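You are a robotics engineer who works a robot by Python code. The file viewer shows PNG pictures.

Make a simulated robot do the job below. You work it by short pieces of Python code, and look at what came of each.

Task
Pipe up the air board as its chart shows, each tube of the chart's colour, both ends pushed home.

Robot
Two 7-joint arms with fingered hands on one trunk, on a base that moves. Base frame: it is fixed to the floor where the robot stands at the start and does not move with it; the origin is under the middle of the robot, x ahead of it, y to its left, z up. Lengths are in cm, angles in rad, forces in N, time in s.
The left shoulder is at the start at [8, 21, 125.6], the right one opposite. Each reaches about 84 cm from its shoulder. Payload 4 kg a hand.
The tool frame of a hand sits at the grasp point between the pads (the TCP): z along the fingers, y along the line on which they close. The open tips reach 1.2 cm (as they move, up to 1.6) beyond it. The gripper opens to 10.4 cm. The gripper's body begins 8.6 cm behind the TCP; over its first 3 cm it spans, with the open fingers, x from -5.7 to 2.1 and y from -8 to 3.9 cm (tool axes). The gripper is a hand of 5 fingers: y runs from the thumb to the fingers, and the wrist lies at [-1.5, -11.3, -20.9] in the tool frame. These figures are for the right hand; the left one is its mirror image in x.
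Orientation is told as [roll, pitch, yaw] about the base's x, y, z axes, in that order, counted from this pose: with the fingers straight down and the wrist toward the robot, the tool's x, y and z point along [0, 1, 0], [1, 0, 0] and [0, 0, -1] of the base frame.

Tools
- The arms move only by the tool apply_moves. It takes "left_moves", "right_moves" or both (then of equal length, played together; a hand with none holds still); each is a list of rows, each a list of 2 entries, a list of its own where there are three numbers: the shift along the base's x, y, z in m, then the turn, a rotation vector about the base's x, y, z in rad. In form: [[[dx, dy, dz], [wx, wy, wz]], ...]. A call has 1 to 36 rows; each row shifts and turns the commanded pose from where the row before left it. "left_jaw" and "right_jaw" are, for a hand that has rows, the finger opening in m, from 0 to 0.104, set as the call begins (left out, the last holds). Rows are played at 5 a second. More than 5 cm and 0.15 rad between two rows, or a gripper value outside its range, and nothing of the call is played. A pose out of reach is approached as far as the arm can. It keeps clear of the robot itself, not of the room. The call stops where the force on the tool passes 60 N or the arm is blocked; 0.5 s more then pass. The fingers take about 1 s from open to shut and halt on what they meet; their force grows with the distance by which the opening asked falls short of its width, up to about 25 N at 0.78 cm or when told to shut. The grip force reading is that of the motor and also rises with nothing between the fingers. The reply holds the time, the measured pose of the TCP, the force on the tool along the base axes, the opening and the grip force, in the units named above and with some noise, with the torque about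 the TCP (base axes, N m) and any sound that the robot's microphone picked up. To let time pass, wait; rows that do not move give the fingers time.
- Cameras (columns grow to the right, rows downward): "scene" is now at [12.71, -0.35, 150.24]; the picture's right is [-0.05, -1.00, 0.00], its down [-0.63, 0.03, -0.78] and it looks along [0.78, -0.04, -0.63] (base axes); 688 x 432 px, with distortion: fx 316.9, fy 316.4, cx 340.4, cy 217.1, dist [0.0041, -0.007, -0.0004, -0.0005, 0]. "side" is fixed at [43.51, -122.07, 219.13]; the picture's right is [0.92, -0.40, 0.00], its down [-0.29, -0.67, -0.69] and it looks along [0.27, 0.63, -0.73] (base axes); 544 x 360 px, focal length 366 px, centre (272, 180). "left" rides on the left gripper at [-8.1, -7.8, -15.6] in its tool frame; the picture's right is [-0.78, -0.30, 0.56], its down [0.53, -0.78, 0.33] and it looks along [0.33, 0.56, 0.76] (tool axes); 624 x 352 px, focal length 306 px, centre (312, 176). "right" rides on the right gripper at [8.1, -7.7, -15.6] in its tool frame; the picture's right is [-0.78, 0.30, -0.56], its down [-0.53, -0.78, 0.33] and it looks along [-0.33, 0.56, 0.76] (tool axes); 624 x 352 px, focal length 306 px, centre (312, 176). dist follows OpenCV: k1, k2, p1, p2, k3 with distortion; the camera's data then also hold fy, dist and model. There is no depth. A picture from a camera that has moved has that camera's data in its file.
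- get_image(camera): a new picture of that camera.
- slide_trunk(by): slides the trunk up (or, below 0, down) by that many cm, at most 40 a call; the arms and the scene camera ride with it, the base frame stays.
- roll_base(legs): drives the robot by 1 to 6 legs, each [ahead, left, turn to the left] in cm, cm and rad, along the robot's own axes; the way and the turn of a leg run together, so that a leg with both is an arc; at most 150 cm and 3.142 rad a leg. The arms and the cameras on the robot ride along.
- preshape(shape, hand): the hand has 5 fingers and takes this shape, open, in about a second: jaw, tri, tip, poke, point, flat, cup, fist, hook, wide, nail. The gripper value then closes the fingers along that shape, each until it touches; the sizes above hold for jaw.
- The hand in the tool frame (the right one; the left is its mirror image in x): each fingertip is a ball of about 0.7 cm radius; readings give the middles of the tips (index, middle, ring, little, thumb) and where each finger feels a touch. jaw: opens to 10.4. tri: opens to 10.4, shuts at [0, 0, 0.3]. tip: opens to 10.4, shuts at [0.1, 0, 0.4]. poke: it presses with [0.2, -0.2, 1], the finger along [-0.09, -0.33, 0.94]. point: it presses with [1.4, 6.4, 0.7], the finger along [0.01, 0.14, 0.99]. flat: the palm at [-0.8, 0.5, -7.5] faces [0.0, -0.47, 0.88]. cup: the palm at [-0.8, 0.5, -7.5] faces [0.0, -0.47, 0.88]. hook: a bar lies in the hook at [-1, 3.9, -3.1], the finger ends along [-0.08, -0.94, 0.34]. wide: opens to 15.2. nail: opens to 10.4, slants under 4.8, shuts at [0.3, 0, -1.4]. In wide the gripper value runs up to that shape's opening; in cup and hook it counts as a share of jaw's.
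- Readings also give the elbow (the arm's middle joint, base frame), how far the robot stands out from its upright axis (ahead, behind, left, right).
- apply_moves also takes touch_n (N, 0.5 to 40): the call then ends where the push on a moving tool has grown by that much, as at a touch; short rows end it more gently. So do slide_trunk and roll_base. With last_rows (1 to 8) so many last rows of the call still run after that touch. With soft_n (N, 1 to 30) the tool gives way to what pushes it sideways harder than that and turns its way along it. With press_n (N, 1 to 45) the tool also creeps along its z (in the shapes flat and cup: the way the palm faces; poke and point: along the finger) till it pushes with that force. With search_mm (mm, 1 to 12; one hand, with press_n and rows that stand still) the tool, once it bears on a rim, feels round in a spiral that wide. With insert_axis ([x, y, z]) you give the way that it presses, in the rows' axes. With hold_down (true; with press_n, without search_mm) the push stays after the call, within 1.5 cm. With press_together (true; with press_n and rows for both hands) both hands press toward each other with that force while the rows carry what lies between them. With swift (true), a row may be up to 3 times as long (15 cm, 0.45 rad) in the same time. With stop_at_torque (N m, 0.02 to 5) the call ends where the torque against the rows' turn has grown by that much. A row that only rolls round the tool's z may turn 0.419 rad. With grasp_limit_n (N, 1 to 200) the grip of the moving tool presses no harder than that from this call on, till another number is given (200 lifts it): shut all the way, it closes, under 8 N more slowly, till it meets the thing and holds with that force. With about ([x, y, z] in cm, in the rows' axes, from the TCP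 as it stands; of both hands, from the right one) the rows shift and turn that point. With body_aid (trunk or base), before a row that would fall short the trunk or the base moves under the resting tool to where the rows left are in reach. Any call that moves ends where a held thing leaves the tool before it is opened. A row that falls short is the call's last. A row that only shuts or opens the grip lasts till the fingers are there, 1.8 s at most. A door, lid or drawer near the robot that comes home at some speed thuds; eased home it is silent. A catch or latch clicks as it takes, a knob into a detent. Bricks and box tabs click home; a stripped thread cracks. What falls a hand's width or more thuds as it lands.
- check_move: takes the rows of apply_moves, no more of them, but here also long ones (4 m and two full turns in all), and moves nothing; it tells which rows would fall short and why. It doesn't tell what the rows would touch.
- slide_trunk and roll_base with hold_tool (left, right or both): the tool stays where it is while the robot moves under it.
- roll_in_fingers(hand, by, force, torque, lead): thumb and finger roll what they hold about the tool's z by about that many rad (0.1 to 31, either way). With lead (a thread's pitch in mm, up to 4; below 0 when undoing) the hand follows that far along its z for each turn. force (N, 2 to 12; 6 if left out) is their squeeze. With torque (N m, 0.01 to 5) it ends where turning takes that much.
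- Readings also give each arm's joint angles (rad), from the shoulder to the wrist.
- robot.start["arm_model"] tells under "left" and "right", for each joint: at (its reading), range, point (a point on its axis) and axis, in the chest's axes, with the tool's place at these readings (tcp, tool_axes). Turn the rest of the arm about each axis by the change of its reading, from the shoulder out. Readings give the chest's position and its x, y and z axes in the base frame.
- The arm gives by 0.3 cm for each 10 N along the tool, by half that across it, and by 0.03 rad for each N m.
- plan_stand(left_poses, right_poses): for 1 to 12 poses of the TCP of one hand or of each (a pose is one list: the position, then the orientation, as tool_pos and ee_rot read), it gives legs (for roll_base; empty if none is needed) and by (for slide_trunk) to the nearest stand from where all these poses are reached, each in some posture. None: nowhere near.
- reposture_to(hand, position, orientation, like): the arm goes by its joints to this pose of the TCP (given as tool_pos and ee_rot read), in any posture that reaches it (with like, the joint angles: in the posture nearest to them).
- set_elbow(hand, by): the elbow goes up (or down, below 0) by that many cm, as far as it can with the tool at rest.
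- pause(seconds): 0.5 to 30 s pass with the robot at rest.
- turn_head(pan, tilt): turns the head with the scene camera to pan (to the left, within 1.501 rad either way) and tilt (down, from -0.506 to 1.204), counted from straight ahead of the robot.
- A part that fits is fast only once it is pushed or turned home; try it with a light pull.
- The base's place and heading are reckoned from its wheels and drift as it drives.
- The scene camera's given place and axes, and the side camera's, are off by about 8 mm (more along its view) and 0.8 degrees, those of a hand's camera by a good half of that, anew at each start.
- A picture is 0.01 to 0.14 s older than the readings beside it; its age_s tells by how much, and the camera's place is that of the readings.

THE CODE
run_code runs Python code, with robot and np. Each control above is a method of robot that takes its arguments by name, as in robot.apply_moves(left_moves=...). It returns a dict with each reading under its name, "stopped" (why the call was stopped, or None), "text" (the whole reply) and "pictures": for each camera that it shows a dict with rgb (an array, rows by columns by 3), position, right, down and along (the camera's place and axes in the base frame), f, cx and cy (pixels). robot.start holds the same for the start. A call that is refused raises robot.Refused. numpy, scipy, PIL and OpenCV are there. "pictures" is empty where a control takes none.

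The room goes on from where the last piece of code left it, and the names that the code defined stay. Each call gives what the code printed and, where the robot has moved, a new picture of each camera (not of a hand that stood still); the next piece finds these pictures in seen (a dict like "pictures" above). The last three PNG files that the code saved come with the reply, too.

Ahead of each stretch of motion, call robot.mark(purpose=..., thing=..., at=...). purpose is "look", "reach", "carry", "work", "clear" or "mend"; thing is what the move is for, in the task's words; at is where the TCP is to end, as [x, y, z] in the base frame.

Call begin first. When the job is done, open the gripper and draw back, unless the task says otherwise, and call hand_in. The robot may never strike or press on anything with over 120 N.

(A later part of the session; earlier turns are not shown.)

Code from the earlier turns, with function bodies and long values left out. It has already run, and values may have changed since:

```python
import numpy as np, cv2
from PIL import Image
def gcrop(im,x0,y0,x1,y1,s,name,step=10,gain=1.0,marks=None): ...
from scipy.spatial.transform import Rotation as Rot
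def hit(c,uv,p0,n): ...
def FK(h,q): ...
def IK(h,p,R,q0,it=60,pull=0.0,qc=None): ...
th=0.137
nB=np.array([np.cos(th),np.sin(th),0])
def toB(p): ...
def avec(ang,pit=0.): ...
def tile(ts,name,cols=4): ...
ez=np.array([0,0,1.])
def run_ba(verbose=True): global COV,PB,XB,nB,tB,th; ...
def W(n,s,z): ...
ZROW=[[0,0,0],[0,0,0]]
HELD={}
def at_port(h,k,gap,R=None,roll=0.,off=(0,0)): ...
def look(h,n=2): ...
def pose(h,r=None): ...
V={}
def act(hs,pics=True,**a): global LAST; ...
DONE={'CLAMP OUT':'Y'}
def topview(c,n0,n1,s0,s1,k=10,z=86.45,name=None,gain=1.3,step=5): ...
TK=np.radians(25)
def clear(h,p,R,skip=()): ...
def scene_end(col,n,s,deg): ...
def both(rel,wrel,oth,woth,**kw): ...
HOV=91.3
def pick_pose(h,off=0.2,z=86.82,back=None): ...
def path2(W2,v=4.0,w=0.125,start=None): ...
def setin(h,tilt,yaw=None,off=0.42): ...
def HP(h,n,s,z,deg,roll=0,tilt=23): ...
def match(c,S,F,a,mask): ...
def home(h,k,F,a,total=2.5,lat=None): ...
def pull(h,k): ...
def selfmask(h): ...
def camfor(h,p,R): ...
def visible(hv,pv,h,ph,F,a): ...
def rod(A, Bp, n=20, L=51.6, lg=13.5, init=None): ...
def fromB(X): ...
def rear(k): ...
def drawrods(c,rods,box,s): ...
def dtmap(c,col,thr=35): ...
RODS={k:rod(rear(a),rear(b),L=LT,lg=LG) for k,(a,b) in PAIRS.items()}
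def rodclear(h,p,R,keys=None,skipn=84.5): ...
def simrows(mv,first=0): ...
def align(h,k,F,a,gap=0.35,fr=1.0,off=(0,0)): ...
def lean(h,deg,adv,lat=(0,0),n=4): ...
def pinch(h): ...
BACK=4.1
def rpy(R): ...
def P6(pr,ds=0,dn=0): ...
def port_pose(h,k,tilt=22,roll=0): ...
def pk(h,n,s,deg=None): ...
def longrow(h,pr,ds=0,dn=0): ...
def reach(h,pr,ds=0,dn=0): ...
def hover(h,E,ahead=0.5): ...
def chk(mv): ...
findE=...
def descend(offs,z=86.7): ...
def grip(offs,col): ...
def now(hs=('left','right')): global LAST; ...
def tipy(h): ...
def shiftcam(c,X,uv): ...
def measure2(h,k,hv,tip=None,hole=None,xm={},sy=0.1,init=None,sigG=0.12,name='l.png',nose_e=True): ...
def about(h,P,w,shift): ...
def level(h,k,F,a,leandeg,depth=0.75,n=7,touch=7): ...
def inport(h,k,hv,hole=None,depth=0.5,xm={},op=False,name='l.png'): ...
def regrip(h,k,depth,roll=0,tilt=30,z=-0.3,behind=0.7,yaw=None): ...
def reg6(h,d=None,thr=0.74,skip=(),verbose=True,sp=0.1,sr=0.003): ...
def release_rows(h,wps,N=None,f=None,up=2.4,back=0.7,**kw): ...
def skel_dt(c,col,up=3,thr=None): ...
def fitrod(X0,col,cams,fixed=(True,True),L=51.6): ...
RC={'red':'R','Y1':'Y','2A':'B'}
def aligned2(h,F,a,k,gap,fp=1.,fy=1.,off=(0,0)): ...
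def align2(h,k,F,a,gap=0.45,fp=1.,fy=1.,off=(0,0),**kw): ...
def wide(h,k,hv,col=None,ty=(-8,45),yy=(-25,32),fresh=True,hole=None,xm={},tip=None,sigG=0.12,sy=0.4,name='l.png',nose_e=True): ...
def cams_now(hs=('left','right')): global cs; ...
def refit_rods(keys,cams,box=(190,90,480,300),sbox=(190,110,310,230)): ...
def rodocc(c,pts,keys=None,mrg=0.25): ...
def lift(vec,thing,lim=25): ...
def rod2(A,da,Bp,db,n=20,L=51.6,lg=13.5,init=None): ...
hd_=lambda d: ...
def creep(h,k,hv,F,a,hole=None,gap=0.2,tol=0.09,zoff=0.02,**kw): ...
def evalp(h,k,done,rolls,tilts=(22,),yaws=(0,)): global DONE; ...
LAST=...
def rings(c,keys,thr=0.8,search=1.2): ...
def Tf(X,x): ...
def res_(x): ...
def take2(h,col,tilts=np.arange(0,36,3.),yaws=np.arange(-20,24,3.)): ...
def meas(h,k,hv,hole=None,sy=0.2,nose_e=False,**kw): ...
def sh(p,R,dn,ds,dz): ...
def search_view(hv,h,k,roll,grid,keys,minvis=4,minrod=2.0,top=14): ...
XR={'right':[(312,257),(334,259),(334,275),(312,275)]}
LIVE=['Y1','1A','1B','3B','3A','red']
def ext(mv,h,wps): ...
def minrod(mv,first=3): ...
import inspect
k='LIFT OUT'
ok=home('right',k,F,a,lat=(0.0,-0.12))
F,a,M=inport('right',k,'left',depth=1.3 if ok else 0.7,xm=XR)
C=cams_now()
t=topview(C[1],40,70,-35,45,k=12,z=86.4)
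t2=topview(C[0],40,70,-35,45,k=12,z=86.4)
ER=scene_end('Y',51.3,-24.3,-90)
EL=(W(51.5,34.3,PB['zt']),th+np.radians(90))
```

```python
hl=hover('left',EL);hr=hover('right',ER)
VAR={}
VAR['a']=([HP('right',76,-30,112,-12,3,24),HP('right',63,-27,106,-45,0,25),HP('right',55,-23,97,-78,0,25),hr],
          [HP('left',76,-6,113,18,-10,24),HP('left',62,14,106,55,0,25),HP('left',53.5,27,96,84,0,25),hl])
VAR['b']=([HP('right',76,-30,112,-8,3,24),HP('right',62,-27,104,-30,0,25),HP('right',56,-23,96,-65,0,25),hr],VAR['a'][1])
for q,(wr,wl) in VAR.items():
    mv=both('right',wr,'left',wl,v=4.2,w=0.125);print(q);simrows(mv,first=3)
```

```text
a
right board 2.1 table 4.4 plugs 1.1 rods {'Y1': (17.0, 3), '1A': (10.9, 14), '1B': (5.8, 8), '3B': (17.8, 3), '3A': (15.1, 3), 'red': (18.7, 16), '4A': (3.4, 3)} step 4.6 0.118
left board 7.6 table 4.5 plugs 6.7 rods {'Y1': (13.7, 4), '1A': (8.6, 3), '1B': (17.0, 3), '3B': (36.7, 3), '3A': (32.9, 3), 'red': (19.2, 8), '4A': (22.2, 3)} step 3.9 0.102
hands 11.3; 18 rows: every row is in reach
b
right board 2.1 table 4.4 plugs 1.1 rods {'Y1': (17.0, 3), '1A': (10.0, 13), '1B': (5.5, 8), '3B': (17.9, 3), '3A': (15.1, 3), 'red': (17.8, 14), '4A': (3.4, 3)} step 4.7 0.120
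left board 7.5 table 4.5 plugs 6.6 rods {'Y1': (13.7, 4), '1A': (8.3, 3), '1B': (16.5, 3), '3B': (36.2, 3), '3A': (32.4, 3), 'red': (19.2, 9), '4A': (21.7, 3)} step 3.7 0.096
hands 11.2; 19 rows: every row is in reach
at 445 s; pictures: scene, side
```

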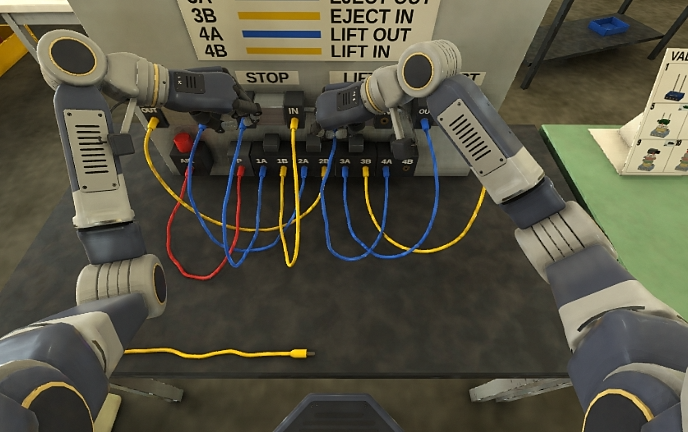

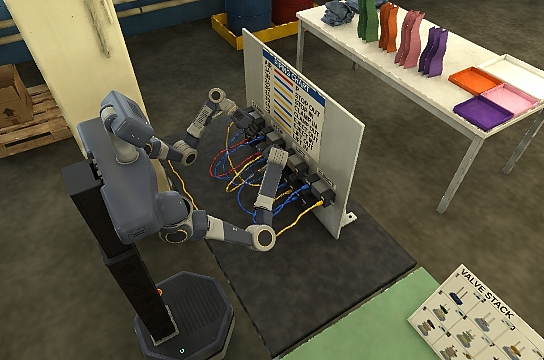

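```python
for uv in [(121,394),(112,430)]:
    print(toB(hit(C[0],np.array(uv,float),np.zeros(3),ez)).round(0))
gcrop(C[1]['rgb'],0,0,280,300,4,'p.png',step=20)
mv=both('right',*VAR['a'][:1],'left',VAR['a'][1],v=4.2,w=0.125)
mv2={}
for h,E_ in(('right',ER),('left',EL)):
    G=toB(E_[0]-avec(E_[1])*BACK)
    mv2.update(ext(mv,h,[HP(h,G[0],G[1],86.7,np.degrees(E_[1]-th),0,np.degrees(TK))]))
n=max(map(len,mv2.values()))
for q in mv2: mv2[q]+= [ZROW]*(n-len(mv2[q]))
print(robot.check_move(**mv2)['text'][:600])
```

```text
[55. 58.  0.]
[42. 56.  0.]
every row is in reach
left fingertips at the last pose, as now bent (base frame): [[48.2, 37.4, 86.6], [46.5, 36.7, 90.2], [46.0, 37.9, 91.5], [45.8, 38.6, 92.6], [45.4, 37.1, 86.8]]
right fingertips at the last pose, as now bent (base frame): [[54.4, -13.9, 86.5], [53.5, -13.2, 91.2], [53.4, -14.5, 92.5], [53.5, -15.3, 93.5], [52.9, -14.2, 86.6]]
at 445 s; pictures: scene, side, p.png
```

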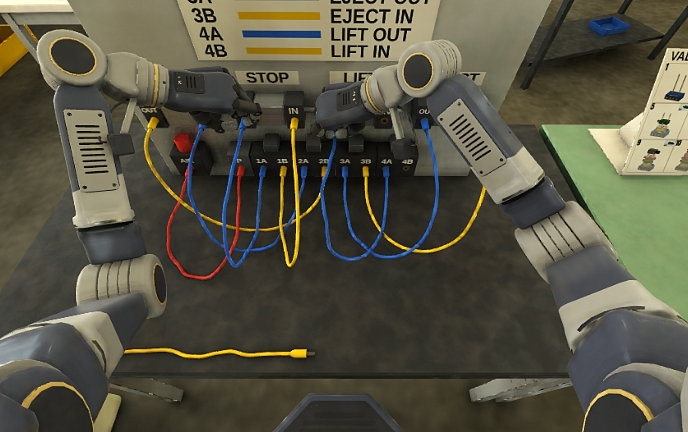

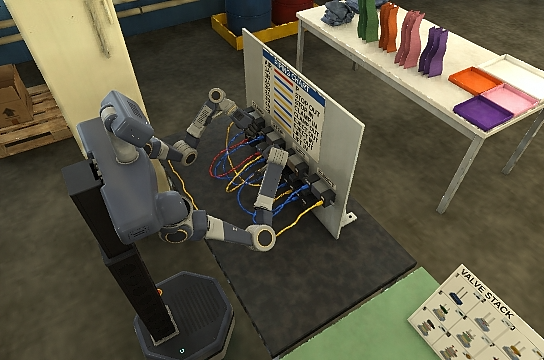

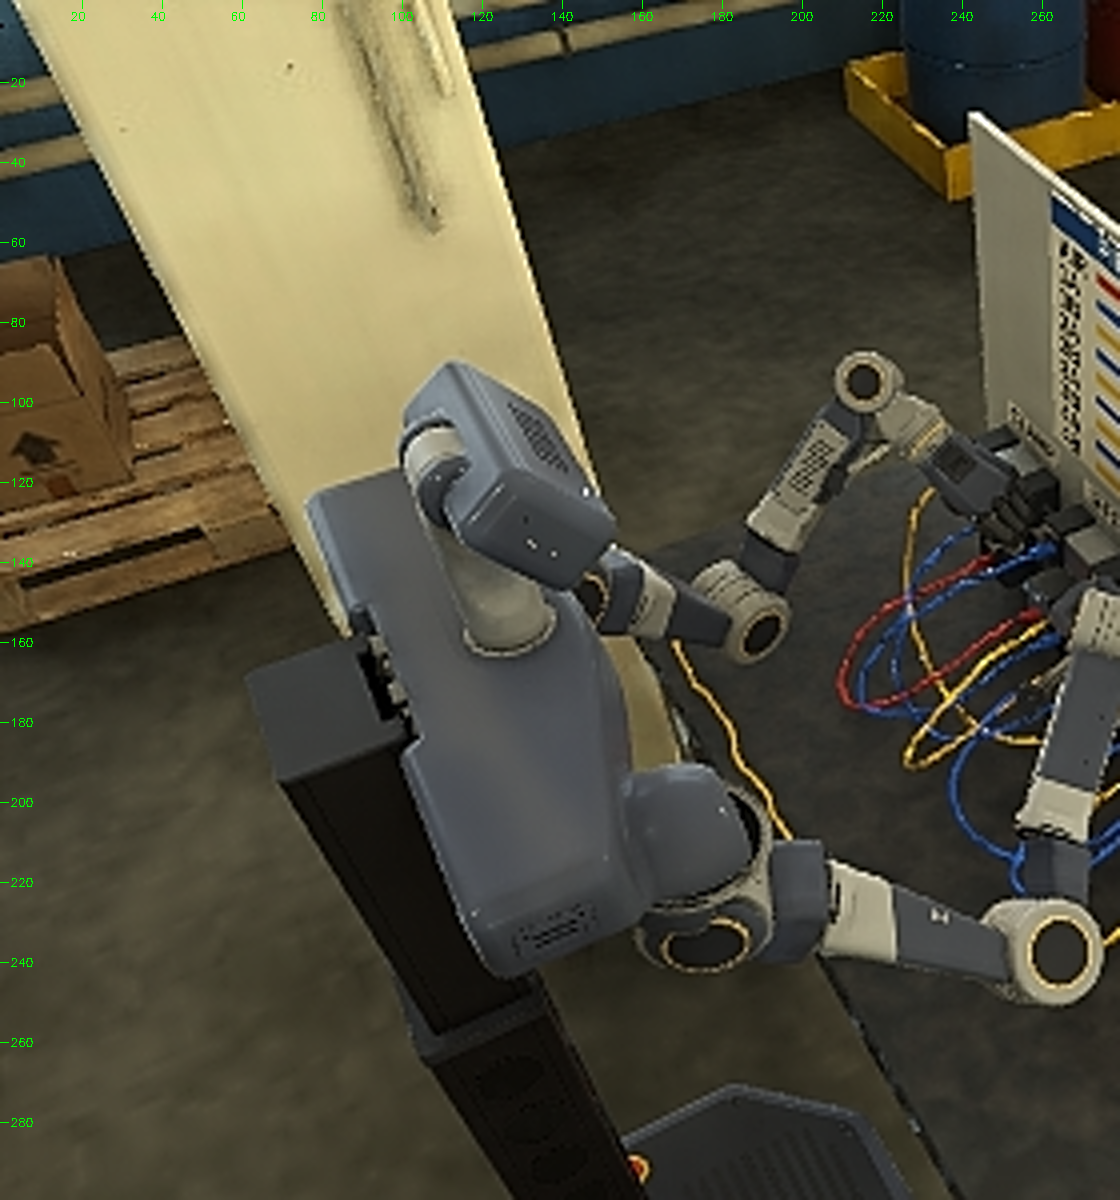

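```python
robot.mark(purpose='reach',thing='last yellow tube',at=hr[0].round(1).tolist())
r=act(['left','right'],**mv,right_jaw=0.013)
ims=findE('left','Y',EL)+findE('right','Y',ER)
tile(ims,'l.png',cols=2)
```

```text
t=448.7 stopped=None
 left B[51.741 31.894 89.9  ] rpy[0.431, 0.002, 0.139] F_B[ 0.9 -0.  -0.5] tq[0.0, 0.01, -0.01] open 1.41 grip 0.0 tips [[-0.21, 1.43, -1.45], [-0.16, -1.42, -1.44]] q[1.585, 0.335, -0.183, 1.613, 0.63, -1.424, -1.466] elbB[35. -2. 97.]
 right B[ 51.391 -22.586  90.05 ] rpy[-0.437, -0.002, 0.155] F_B[ 0.3 -0.  -0.3] tq[0.03, 0.02, 0.0] open 1.48 grip 0.1 tips [[0.32, 1.42, -1.39], [0.32, -1.45, -1.45]] q[-0.682, 1.354, -1.941, 1.522, 1.093, -1.916, 2.124] elbB[ 60. -35. 120.]
  left joints allow a turn about the tool's z of: [3.142, -0.349]
  right joints allow a turn about the tool's z of: [0.175, -4.363]
left no ports
left neck [51.38 30.48 86.74] heading 89.5 rms 0.24 edge -0.16 n=153
right reg 1 rings 4 plugs dB [0.02 0.02 0.01] mrad [ 1.6 -0.6  0.7]
right neck [ 51.44 -21.31  86.74] heading -89.8 rms 0.24 edge -0.12 n=158
at 449 s; pictures: scene, right, left, side, l.png
```

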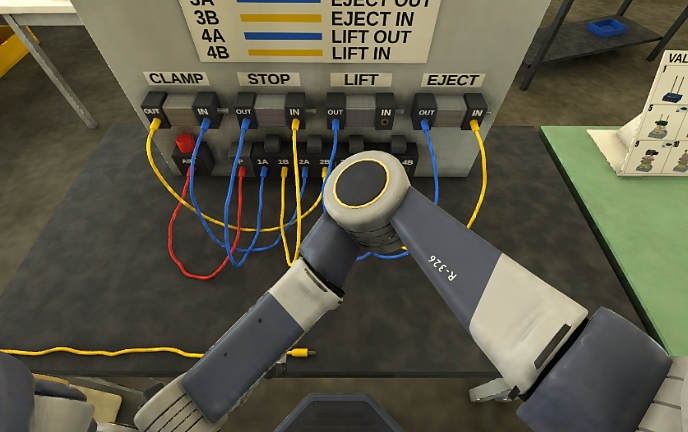

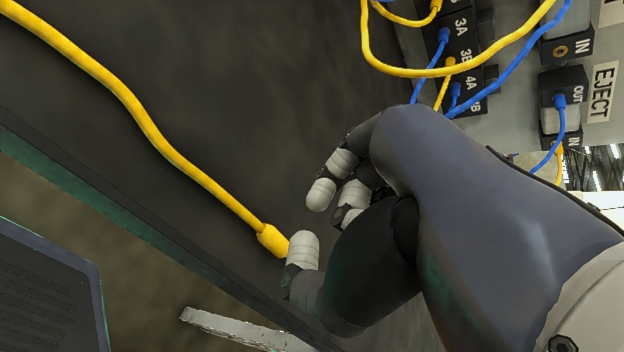

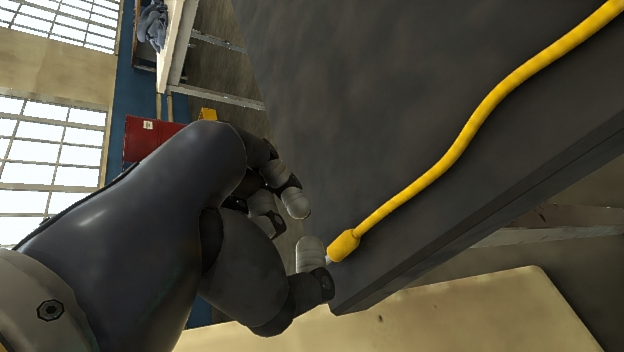

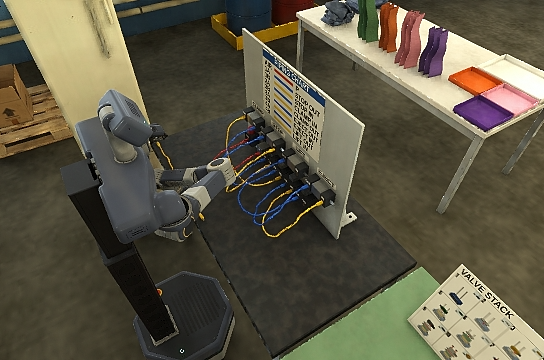

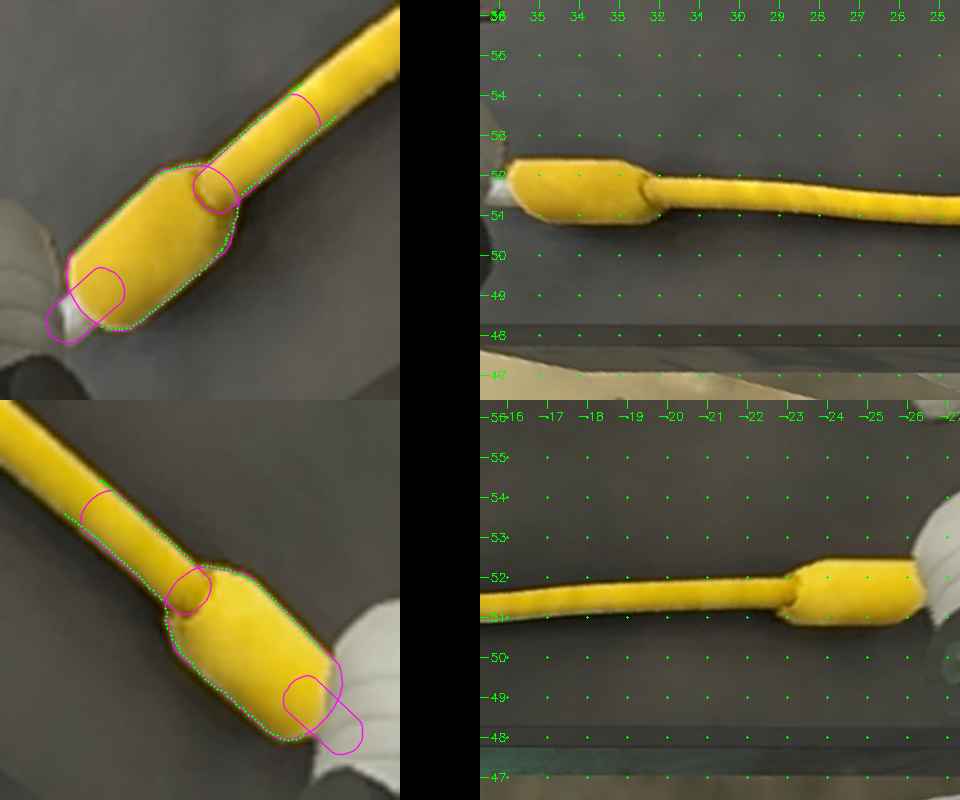

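```python
k='4B'
setin('left',22,10,0.38);setin('right',22,-4,0.38)
HELD['left']['col']=HELD['right']['col']='Y'
grid=([78,80,82,84],[-63,-65,-67,-70],[94,97,100],[-8,0,8],[10,19,28])
o=search_view('right','left',k,-6,grid,['3A','3B','4A'],minvis=4,minrod=2.0,top=14)
```

```text
205
(5, 6.0, (84, -63, 94, 0, 28), [324.0, 143.0], 'dist 32 elev 11 az 32', 4.3, 8.6)
(5, 4.0, (84, -63, 97, 0, 19), [319.0, 144.0], 'dist 33 elev 21 az 33', 2.4, 8.6)
(5, 4.9, (84, -63, 97, 0, 28), [300.0, 156.0], 'dist 33 elev 17 az 32', 3.3, 9.1)
(5, 5.7, (84, -63, 97, 8, 28), [311.0, 175.0], 'dist 33 elev 16 az 28', 3.5, 9.2)
(5, 5.7, (84, -65, 94, -8, 28), [309.0, 113.0], 'dist 33 elev 11 az 34', 5.6, 10.4)
(5, 4.8, (84, -65, 94, 0, 10), [367.0, 112.0], 'dist 33 elev 18 az 32', 4.5, 9.7)
(5, 4.7, (84, -63, 100, 8, 28), [288.0, 186.0], 'dist 34 elev 22 az 28', 2.0, 9.8)
(5, 5.7, (84, -65, 94, 0, 19), [343.0, 122.0], 'dist 34 elev 14 az 31', 5.2, 10.1)
(5, 6.5, (84, -65, 94, 0, 28), [321.0, 133.0], 'dist 34 elev 11 az 30', 6.0, 10.6)
(5, 3.7, (84, -65, 97, -8, 19), [308.0, 113.0], 'dist 34 elev 21 az 35', 3.9, 10.4)
(5, 4.6, (84, -65, 97, -8, 28), [286.0, 127.0], 'dist 34 elev 17 az 34', 4.7, 10.9)
(5, 3.7, (84, -65, 97, 0, 10), [342.0, 121.0], 'dist 34 elev 23 az 32', 3.4, 10.1)
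(5, 4.6, (84, -65, 97, 0, 19), [319.0, 133.0], 'dist 34 elev 20 az 31', 4.3, 10.6)
(5, 4.5, (84, -67, 94, -8, 10), [358.0, 77.0], 'dist 34 elev 18 az 34', 5.8, 11.5)
at 449 s; pictures: none, as the robot has not moved
```

```python
pP=at_port('left',k,2.0,roll=np.radians(-6));print(toB(pP[0]),rpy(pP[1]))
WL=[HP('left',53,24,94,82,0,24),HP('left',57,8,102,62,0,24),HP('left',61,-14,109,38,-2,23),HP('left',66,-33,110,17,-4,23),HP('left',74,-44,104,4,-6,23),HP('left',80.5,-46.5,97.5,0,-6,23),pP]
WR=[HP('right',53,-24,92,-82,0,24),HP('right',55,-36,95,-62,2,24),HP('right',58,-51,98,-38,8,23),HP('right',65,-64,99,-17,14,23),HP('right',73,-68,98,-4,19,23),HP('right',79,-66.5,96.8,0,21,23),HP('right',82.5,-65.5,96,0,22,23)]
mv=path2({'left':WL,'right':WR},v=3.9,w=0.115)
simrows(mv,first=0)
print(robot.check_move(**mv)['text'])
```

```text
[ 84.093 -47.233  93.187] [ 0.366 -0.103 -1.256]
span start 54.6 max 54.6 end 17.7
left board 3.6 table 5.0 plugs 3.9 rods {'Y1': (14.8, 26), '1A': (9.2, 11), '1B': (8.6, 25), '3B': (5.7, 26), '3A': (-0.1, 23), 'red': (17.1, 6), '4A': (2.2, 26)} step 4.3 0.087
right board 7.6 table 4.6 plugs 8.1 rods {'Y1': (20.1, 2), '1A': (12.0, 0), '1B': (9.0, 3), '3B': (4.5, 24), '3A': (9.7, 11), 'red': (18.8, 0), '4A': (8.8, 5)} step 3.1 0.075
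hands 11.0; 27 rows: left hand would fall short: row 11, 12, 13, 14, 15, 16, 17, 18, 19, 20 (row 11: the arm would meet the robot's body; short by 3.8 cm and 0.07 rad; another posture of the arm reaches the last pose; with body_aid the robot looks for a place from which the rows are in reach)
right hand would fall short: row 11, 12, 13, 14, 15, 16, 17, 18 (row 11: the arm would meet the robot's body; short by 1.9 cm and 0.052 rad; another posture of the arm reaches the last pose; with body_aid the robot looks for a place from which the rows are in reach)
left hand would fall short: row 11, 12, 13, 14, 15, 16, 17, 18, 19, 20 (row 11: the arm would meet the robot's body; short by 3.8 cm and 0.07 rad; another posture of the arm reaches the last pose; with body_aid the robot looks for a place from which the rows are in reach)
right hand would fall short: row 11, 12, 13, 14, 15, 16, 17, 18 (row 11: the arm would meet the robot's body; short by 1.9 cm and 0.052 rad; another posture of the arm reaches the last pose; with body_aid the robot looks for a place from which the rows are in reach)
left fingertips at the last pose, as now bent (base frame): [[89.4, -36.8, 94.7], [88.5, -34.8, 98.0], [89.7, -34.0, 99.3], [90.3, -33.6, 100.3], [88.6, -34.1, 94.5]]
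right fingertips at the last pose, as now bent (base frame): [[90.6, -52.1, 96.4], [90.9, -55.0, 99.0], [92.1, -55.7, 100.2], [93.0, -56.0, 101.1], [91.0, -54.8, 95.4]]
at 449 s; pictures: scene, side
```

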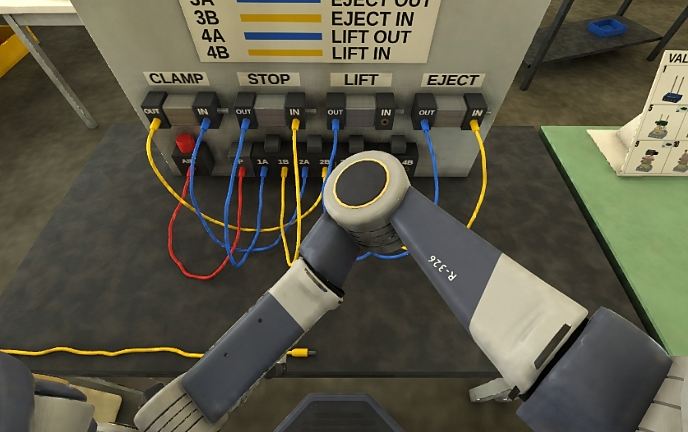

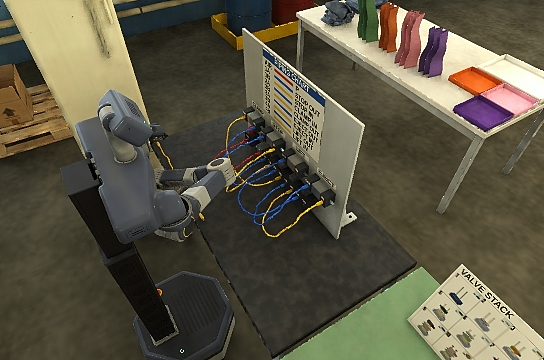

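```python
print('L alone',chk({'left_moves':mv['left_moves']}))
print('R alone',chk({'right_moves':mv['right_moves']}))
def mk(Lw,Rw,v=3.9,w=0.115):
    import io,contextlib
    with contextlib.redirect_stdout(io.StringIO()):
        return path2({'left':[HP('left',*x) if len(x)>2 else x for x in Lw],'right':[HP('right',*x) if len(x)>2 else x for x in Rw]},v=v,w=w)
tailL=[(75,-43,106,4,-6,23),(82,-46,98.5,0,-6,23),pP];tailR=[(74,-68,98,-4,19,23),(79.5,-66.5,96.8,0,21,23),(82.5,-65.5,96,0,22,23)]
Ls={'a':[(53,24,94,80,0,24),(60,10,104,55,0,24),(67,-10,111,28,-2,23),(71,-30,112,12,-4,23)],
    'b':[(54,24,94,80,0,24),(62,12,106,48,0,24),(70,-8,113,18,-2,23),(73,-30,113,8,-4,23)],
    'c':[(54,24,94,84,0,24),(61,10,105,68,0,24),(67,-10,111,45,-2,23),(71,-30,112,22,-4,23)]}
Rs_={'a':[(54,-24,92,-80,0,24),(58,-36,95,-55,2,24),(62,-50,98,-30,8,23),(68,-64,99,-12,14,23)],
     'b':[(54,-24,92,-84,0,24),(57,-35,94,-72,0,24),(61,-50,96,-52,4,23),(68,-64,98,-25,12,23)],
     'c':[(54,-24,92,-78,0,24),(58,-35,95,-45,2,24),(63,-50,99,-18,8,23),(68,-64,99,-8,14,23)]}
for a_ in Ls:
    m=mk(Ls[a_]+tailL,Rs_[a_]+tailR)
    print(a_,'L',chk({'left_moves':m['left_moves']}));print(a_,'R',chk({'right_moves':m['right_moves']}))
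for a_ in Ls:
    for b_ in Rs_:
        m=mk(Ls[a_]+tailL,Rs_[b_]+tailR);print(a_,b_,len(m['left_moves']),chk(m))
```

```text
L alone left hand would fall short: row 11, 12, 13, 14, 15, 16, 17, 18, 19, 20, 22 (row 11: the arm would meet the robot's body; short by 3.8 cm and 0.07 rad; another posture of the arm reaches the last pose; with body
R alone right hand would fall short: row 11, 12, 13, 14, 15, 16, 17, 18 (row 11: the arm would meet the robot's body; short by 1.9 cm and 0.052 rad; another posture of the arm reaches the last pose; with body_aid the r
a L left hand would fall short: row 22 (row 22: the arm would meet the other arm; short by 3.5 cm and 0.035 rad; another posture of the arm reaches the last pose; with body_aid the robot looks for a place from whic
a R right hand would fall short: row 12 (row 12: the arm would meet the robot's body; short by 1.9 cm and 0.052 rad; another posture of the arm reaches the last pose; with body_aid the robot looks for a place from 
b L every row is in reach
b R right hand would fall short: row 14 (row 14: the arm would meet the robot's body; short by 2.0 cm and 0.052 rad; another posture of the arm reaches the last pose; with body_aid the robot looks for a place from 
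c L left hand would fall short: row 21, 22, 23 (row 21: the arm would meet the other arm; short by 2.1 cm and 0.035 rad; another posture of the arm reaches the last pose; with body_aid the robot looks for a place f
c R right hand would fall short: row 11 (row 11: the arm would meet the robot's body; short by 1.4 cm and 0.035 rad; another posture of the arm reaches the last pose; with body_aid the robot looks for a place from 
a a 28 right hand would fall short: row 12 (row 12: the arm would meet the robot's body; short by 1.9 cm and 0.052 rad; another posture of the arm reaches the last pose; with body_aid the robot looks for a place from 
a b 28 right hand would fall short: row 14 (row 14: the arm would meet the robot's body; short by 1.9 cm and 0.052 rad; another posture of the arm reaches the last pose; with body_aid the robot looks for a place from 
a c 28 right hand would fall short: row 11 (row 11: the arm would meet the robot's body; short by 1.2 cm and 0.035 rad; another posture of the arm reaches the last pose; with body_aid the robot looks for a place from 
b a 28 right hand would fall short: row 12 (row 12: the arm would meet the robot's body; short by 2.0 cm and 0.07 rad; another posture of the arm reaches the last pose; with body_aid the robot looks for a place from w
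b b 28 right hand would fall short: row 14 (row 14: the arm would meet the robot's body; short by 2.0 cm and 0.052 rad; another posture of the arm reaches the last pose; with body_aid the robot looks for a place from 
b c 28 right hand would fall short: row 11 (row 11: the arm would meet the robot's body; short by 1.6 cm and 0.052 rad; another posture of the arm reaches the last pose; with body_aid the robot looks for a place from 
c a 28 right hand would fall short: row 12 (row 12: the arm would meet the robot's body; short by 1.7 cm and 0.052 rad; another posture of the arm reaches the last pose; with body_aid the robot looks for a place from 
c b 28 right hand would fall short: row 14 (row 14: the arm would meet the robot's body; short by 2.0 cm and 0.052 rad; another posture of the arm reaches the last pose; with body_aid the robot looks for a place from 
c c 28 right hand would fall short: row 11 (row 11: the arm would meet the robot's body; short by 1.4 cm and 0.035 rad; another posture of the arm reaches the last pose; with body_aid the robot looks for a place from
at 449 s; pictures: scene, side
```

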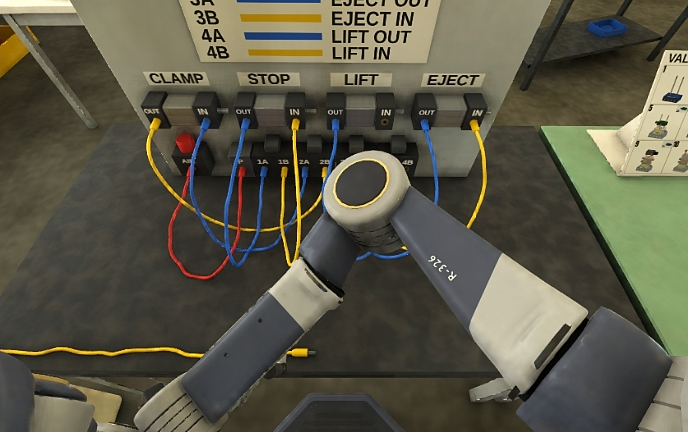

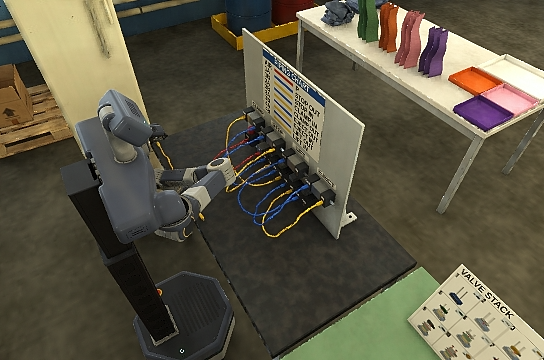

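```python
tailR=[(75,-68,99,-2,19,23),(79.5,-66.5,96.8,0,21,23),(82.5,-65.5,96,0,22,23)]
Rs_={'d':[(54,-23,93,-80,0,24),(60,-30,101,-52,0,24),(66,-44,105,-25,5,23),(68,-60,103,-8,13,23)],
     'e':[(54,-23,93,-78,0,24),(61,-29,103,-45,0,24),(68,-43,107,-15,5,23),(69,-60,104,-3,13,23)],
     'f':[(54,-23,93,-80,0,24),(60,-32,99,-52,0,24),(65,-47,102,-25,8,23),(68,-62,101,-8,16,23)],
     'g':[(54,-23,93,-78,0,24),(60,-32,99,-42,3,24),(64.5,-47,101,-12,12,23),(68,-62,100,-2,18,23)]}
for b_ in Rs_:
    m=mk(Ls['b']+tailL,Rs_[b_]+tailR);print(b_,len(m['left_moves']));simrows(m)
```

```text
d 28
left board 3.6 table 4.8 plugs 3.2 rods {'Y1': (14.8, 27), '1A': (8.1, 13), '1B': (7.0, 16), '3B': (5.7, 27), '3A': (0.3, 25), 'red': (18.9, 4), '4A': (2.2, 27)} step 4.4 0.115
right board 7.6 table 4.8 plugs 8.1 rods {'Y1': (18.6, 3), '1A': (11.1, 2), '1B': (5.6, 5), '3B': (4.6, 25), '3A': (7.1, 15), 'red': (18.2, 2), '4A': (6.6, 8)} step 3.5 0.100
hands 11.0; 28 rows: right hand would fall short: row 11 (row 11: the arm would meet the robot's body; short by 1.6 cm and 0.052 rad; another posture of the arm reaches the last pose; with body_aid the robot looks for a place from which the rows are in reach)
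e 28
left board 3.6 table 4.8 plugs 3.2 rods {'Y1': (14.8, 27), '1A': (8.2, 13), '1B': (7.0, 16), '3B': (5.7, 27), '3A': (0.3, 25), 'red': (18.9, 4), '4A': (2.2, 27)} step 4.4 0.113
right board 7.6 table 4.7 plugs 8.1 rods {'Y1': (18.6, 3), '1A': (11.1, 2), '1B': (5.6, 5), '3B': (4.6, 25), '3A': (7.3, 15), 'red': (18.1, 2), '4A': (6.8, 8)} step 3.5 0.116
hands 11.0; 28 rows: right hand would fall short: row 11 (row 11: the arm would meet the robot's body; short by 1.8 cm and 0.052 rad; another posture of the arm reaches the last pose; with body_aid the robot looks for a place from which the rows are in reach)
f 28
left board 3.6 table 4.8 plugs 3.2 rods {'Y1': (14.8, 27), '1A': (8.1, 13), '1B': (7.0, 16), '3B': (5.7, 27), '3A': (0.3, 25), 'red': (18.9, 4), '4A': (2.2, 27)} step 4.4 0.115
right board 7.6 table 4.8 plugs 8.1 rods {'Y1': (18.6, 3), '1A': (11.1, 2), '1B': (5.6, 5), '3B': (4.6, 25), '3A': (6.0, 13), 'red': (18.2, 1), '4A': (5.9, 7)} step 2.8 0.100
hands 11.0; 28 rows: right hand would fall short: row 11 (row 11: the arm would meet the robot's body; short by 1.6 cm and 0.052 rad; another posture of the arm reaches the last pose; with body_aid the robot looks for a place from which the rows are in reach)
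g 29
left board 3.6 table 4.9 plugs 3.2 rods {'Y1': (14.8, 28), '1A': (8.1, 14), '1B': (6.9, 17), '3B': (5.7, 28), '3A': (0.3, 26), 'red': (18.9, 5), '4A': (2.2, 28)} step 4.3 0.101
right board 7.6 table 4.8 plugs 8.1 rods {'Y1': (18.7, 3), '1A': (11.2, 2), '1B': (5.8, 5), '3B': (4.6, 26), '3A': (5.7, 14), 'red': (18.2, 1), '4A': (6.2, 8)} step 2.8 0.114
hands 11.0; 29 rows: right hand would fall short: row 11 (row 11: the arm would meet the robot's body; short by 0.7 cm and 0.035 rad; another posture of the arm reaches the last pose; with body_aid the robot looks for a place from which the rows are in reach)
at 449 s; pictures: scene, side
```

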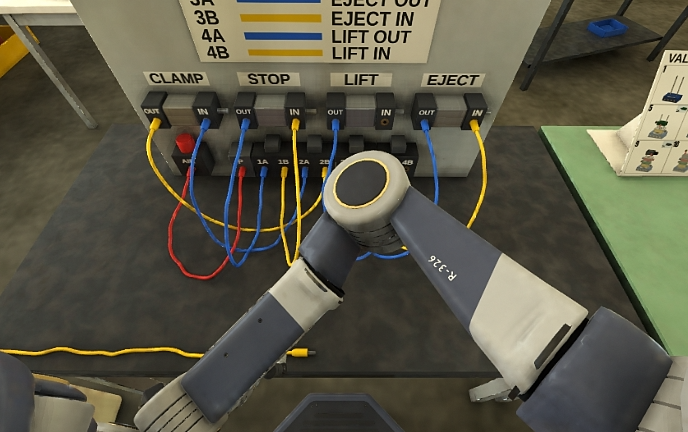

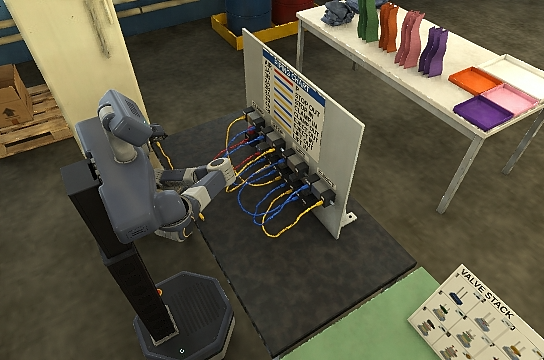

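```python
rr=robot.check_move(**m);print({k_:v for k_,v in rr.items() if k_ not in('pictures','text')})
print(LAST['right_elbow'],{k_:v for k_,v in LAST.items() if 'chest' in k_})
print([ (j['at'],j['range']) for j in robot.start['arm_model']['right']['joints']] if 'joints' in robot.start['arm_model']['right'] else robot.start['arm_model']['right'])
```

```text
{'stopped': None, 'right hand would fall short': "row 11 (row 11: the arm would meet the robot's body; short by 0.7 cm and 0.035 rad; another posture of the arm reaches the last pose; with body_aid the robot looks for a place from which the rows are in reach)", 'left fingertips at the last pose, as now bent (base frame)': [[89.4, -36.8, 94.6], [88.5, -34.8, 98.0], [89.7, -34.0, 99.2], [90.3, -33.6, 100.3], [88.6, -34.2, 94.5]], 'right fingertips at the last pose, as now bent (base frame)': [[90.6, -52.1, 96.5], [90.8, -55.0, 99.1], [92.1, -55.7, 100.2], [92.9, -56.0, 101.1], [90.9, -54.8, 95.5]]}
[63.93, -26.86, 120.12] {'chest position': [31.8, -27.02, 125.88], 'chest axes': [[0.9906, 0.137, -0.0014], [-0.137, 0.9906, -0.0019], [0.0011, 0.002, 1.0]]}
{'at': [0.4194, 0.20281, 0.1316, 2.18515, 0.30561, -1.80711, -0.39462], 'range': [[-1.8675, 1.8675], [-1.15192, 2.16421], [-2.56563, 2.56563], [0.03491, 2.56563], [-2.86234, 2.86234], [-2.00713, 2.00713], [-3.00197, 3.00197]], 'point': [[7.71, -21.09, 7.01], [7.72, -21.09, 0.01], [9.4, -21.82, -8.8], [11.64, -22.49, -29.76], [15.88, -25.36, -21.4], [27.58, -33.0, -6.53], [31.81, -32.99, -12.11]], 'axis': [[0.0022, 0.0007, -1.0], [-0.4072, -0.9134, -0.0015], [0.186, -0.0813, -0.9792], [-0.521, -0.8531, -0.0282], [0.5735, -0.3743, 0.7287], [-0.3066, -0.9229, -0.2327], [0.6044, 0.0001, -0.7967]], 'slides': [False, False, False, False, False, False, False], 'tcp': [38.99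, -31.49, -27.42], 'tool_axes': [[0.0004, 1.0, 0.0004], [1.0, -0.0004, 0.0032], [0.0032, 0.0004, -1.0]]}
at 449 s; pictures: scene, side
```

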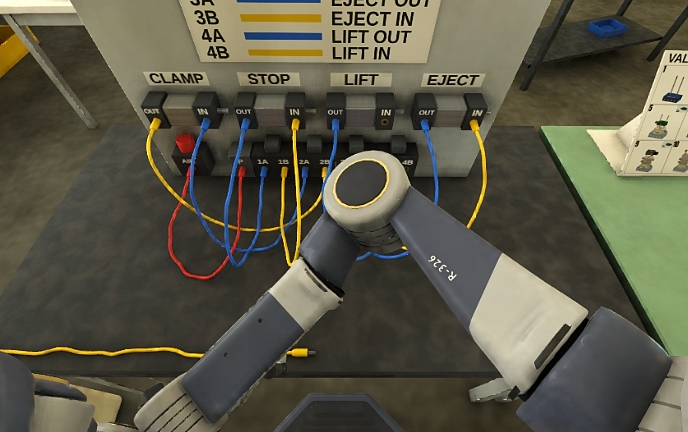

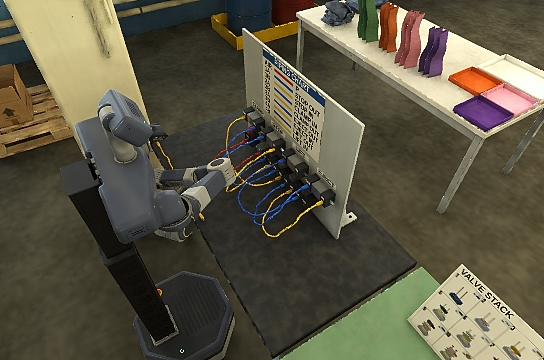

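```python
Rs_={'h':[(55,-23,97,-78,0,25),(63,-27,106,-45,0,25),(72,-36,111,-12,3,24),(70,-58,108,0,13,23)],
     'i':[(54,-22,94,-75,0,25),(60,-25,101,-35,3,24),(65,-40,103,-5,10,23),(68,-60,101,0,17,23)],
     'j':[(54,-23,92,-75,3,24),(59,-30,97,-35,10,24),(63,-46,99,-5,18,23),(68,-62,99,0,20,23)],
     'k':[(54,-23,92,-80,5,24),(59,-32,97,-50,14,24),(63,-47,99,-20,22,23),(68,-62,99,-4,22,23)],
     'l':[(54,-23,92,-80,-3,24),(60,-32,99,-45,-8,24),(64.5,-47,101,-12,0,23),(68,-62,100,-2,12,23)],
     'm':[(54,-22,92,-76,0,26),(60,-28,99,-38,3,30),(65,-44,102,-6,12,30),(68,-62,100,0,18,26)],
     'n':[(54,-22,92,-76,0,22),(60,-28,99,-38,3,16),(65,-44,102,-6,12,16),(68,-62,100,0,18,20)]}
for b_ in Rs_:
    m=mk(Ls['b']+tailL,Rs_[b_]+tailR);print(b_,len(m['left_moves']),chk(m)[:150])
# natural joint path
def jpath(h,rows):
    p,R=pose(h);q=np.array(LAST[h+'_joint angles'])
    for i,row in enumerate(rows):
        p=p+np.array(row[0])*100;R=Rot.from_rotvec(row[1]).as_matrix()@R
        q,e,pts,mg=IK(h,p,R,q,it=25);print(i,q.round(2),round(float(e),2),toB(pts[3]).round(0),toB(pts[5]).round(0))
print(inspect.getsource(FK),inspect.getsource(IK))
```

```text
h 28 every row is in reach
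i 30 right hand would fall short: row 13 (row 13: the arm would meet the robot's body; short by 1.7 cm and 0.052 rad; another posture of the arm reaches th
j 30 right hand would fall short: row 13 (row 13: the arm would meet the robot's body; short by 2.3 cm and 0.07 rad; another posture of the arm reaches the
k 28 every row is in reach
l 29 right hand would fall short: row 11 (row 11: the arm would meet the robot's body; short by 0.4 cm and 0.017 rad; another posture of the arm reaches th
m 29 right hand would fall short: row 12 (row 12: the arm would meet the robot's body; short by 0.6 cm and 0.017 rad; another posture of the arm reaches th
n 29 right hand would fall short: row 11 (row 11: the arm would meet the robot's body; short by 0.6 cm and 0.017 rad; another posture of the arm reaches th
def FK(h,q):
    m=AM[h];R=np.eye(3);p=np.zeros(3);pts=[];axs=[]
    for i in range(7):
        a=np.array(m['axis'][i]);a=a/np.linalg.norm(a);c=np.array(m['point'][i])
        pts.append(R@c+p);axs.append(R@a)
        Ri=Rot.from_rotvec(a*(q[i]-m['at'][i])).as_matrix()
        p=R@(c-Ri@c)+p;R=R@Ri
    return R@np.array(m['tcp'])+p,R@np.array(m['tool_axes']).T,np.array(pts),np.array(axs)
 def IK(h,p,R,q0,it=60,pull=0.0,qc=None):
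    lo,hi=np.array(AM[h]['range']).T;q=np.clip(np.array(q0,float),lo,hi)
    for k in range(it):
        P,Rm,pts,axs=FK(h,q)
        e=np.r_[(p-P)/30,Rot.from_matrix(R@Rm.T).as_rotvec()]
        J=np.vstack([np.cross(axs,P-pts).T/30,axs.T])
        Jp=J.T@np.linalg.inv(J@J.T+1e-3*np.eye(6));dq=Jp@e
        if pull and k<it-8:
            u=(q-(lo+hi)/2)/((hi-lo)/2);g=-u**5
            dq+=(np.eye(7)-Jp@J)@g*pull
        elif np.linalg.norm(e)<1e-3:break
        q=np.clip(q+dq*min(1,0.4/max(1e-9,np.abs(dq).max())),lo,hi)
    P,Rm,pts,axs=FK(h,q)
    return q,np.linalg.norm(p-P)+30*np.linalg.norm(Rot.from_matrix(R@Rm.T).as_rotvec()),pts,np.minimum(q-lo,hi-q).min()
at 449 s; pictures: scene, side
```

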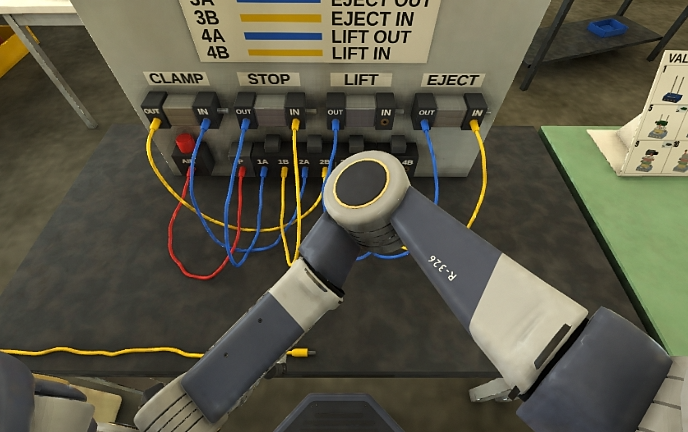

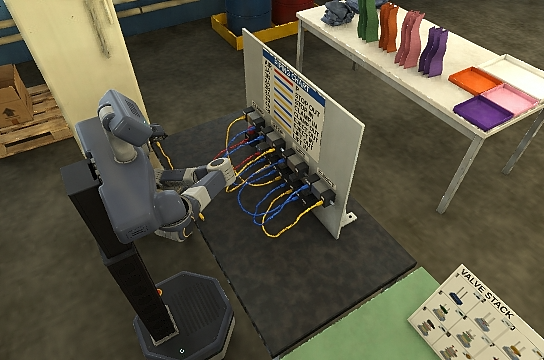

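```python
robot.mark(purpose='reach',thing='last yellow tube',at=pick_pose('right',0.12,86.7)[0].round(1).tolist())
print(grip({'left':0.12,'right':0.12},'Y'))
```

```text
span start 54.6 max 54.6 end 53.4
t=450.4 stopped=None
 left B[51.513 31.209 85.5  ] rpy[0.437, -0.007, 0.131] F_B[-0.1  0.4  0.7] tq[-0.01, 0.0, 0.01] open 1.45 grip 0.0 tips [[-0.21, 1.43, -1.45], [-0.16, -1.42, -1.44]] q[1.59, 0.26, -0.175, 1.555, 0.648, -1.323, -1.569] elbB[35. -5. 97.]
 right B[ 51.883 -22.18   85.51 ] rpy[-0.436, -0.002, 0.148] F_B[-0.6  0.3  0.9] tq[0.06, -0.04, -0.01] open 1.40 grip 6.3 tips [[0.3, 1.2, -1.44], [0.28, -1.29, -1.64]] q[-0.728, 1.319, -2.047, 1.414, 1.096, -1.789, 2.138] elbB[ 59. -34. 119.]
  left_touch: [[-0.68, 0.89, -0.76], None, None, None, None]
  right_touch: [[0.66, 1.21, -0.81], None, None, None, None]
  left joints allow a turn about the tool's z of: [3.316, -0.175]
  right joints allow a turn about the tool's z of: [0.175, -3.84]
left [[52.89, 30.36, 86.96], [50.04, 30.43, 86.95]] [-0.13 -0.16  0.2 ]
right [[53.12, -21.12, 86.64], [50.63, -21.08, 86.82]] [ 0.19  0.1  -0.04]
t=451.9 stopped=None
 left B[51.646 31.149 85.86 ] rpy[0.44, -0.009, 0.131] F_B[ 2.  -0.8  5.8] tq[-0.04, -0.05, 0.03] open 0.00 grip 6.9 tips [[-0.42, 0.7, -1.25], [-0.27, -0.84, -1.39]] q[1.59, 0.26, -0.175, 1.559, 0.648, -1.323, -1.566] elbB[35. -5. 97.]
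 right B[ 51.902 -22.183  85.69 ] rpy[-0.433, -0.007, 0.147] F_B[ 1.9  1.6 10.2] tq[0.1, 0.0, -0.01] open 0.13 grip 5.1 tips [[0.43, 0.82, -1.29], [0.22, -0.83, -1.39]] q[-0.728, 1.321, -2.044, 1.415, 1.094, -1.792, 2.14] elbB[ 59. -34. 119.]
  left_mean force: [1.49, 0.55, 4.96]
  left_touch: [[-0.67, 0.32, -0.49], None, None, None, None]
  right_mean force: [1.53, 0.79, 9.38]
  right_touch: [[0.78, 0.49, -0.69], None, None, None, [0.77, -0.46, -0.75]]
  left joints allow a turn about the tool's z of: [3.316, -0.175]
  right joints allow a turn about the tool's z of: [0.175, -3.84]
left [[52.23, 30.35, 86.68], [50.69, 30.44, 86.86]]
right [[52.81, -21.31, 86.61], [51.16, -21.47, 86.78]]
left start 24.0 4.0 3.9 in hand: tilt,yaw [21.   3.2] y,off,front,edge [-0.12  0.4   3.94 -0.21]
right start 27.0 1.0 4.1 in hand: tilt,yaw [21.9 -4.8] y,off,front,edge [ 0.01  0.18  4.02 -0.07]
True
at 452 s; pictures: scene, right, left, side
```

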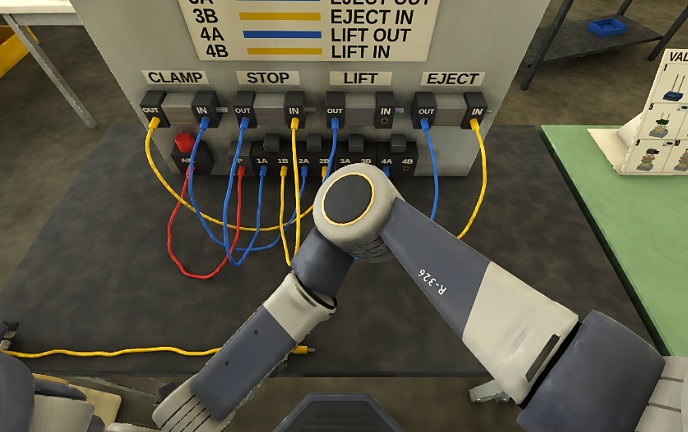

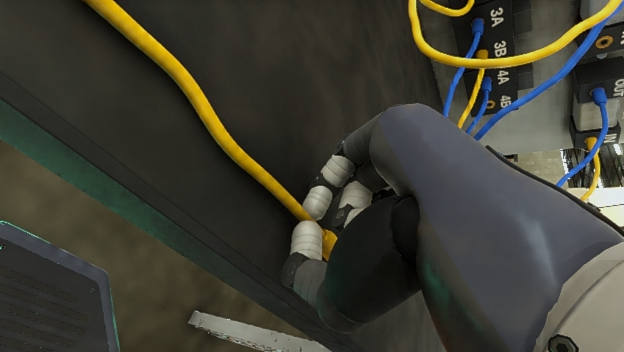

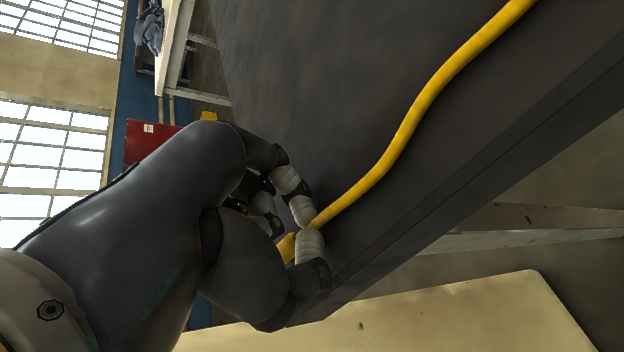

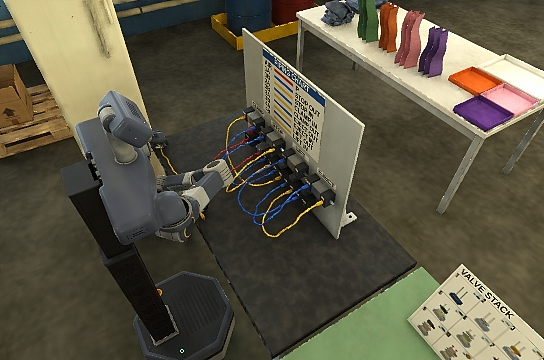

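View /l.png

```text
The path /l.png does not exist. Please provide a valid path.
```

```python
V['left']=look('left',4);V['right']=look('right',4)
tile([gcrop(V[h]['rgb'],260,170,360,280,6,None,gain=1.5) for h in('left','right')]+[cv2.resize(take2(h,'Y'),(600,600)) for h in('left','right')],'l2.png',cols=2)
```

```text
left start 24.0 4.0 3.9 in hand: tilt,yaw [21.   3.3] y,off,front,edge [-0.13  0.41  3.92 -0.21]
right start 30.0 1.0 3.9 in hand: tilt,yaw [21.5 -4.8] y,off,front,edge [-0.03  0.16  3.98  0.08]
at 452 s; pictures: l2.png
```

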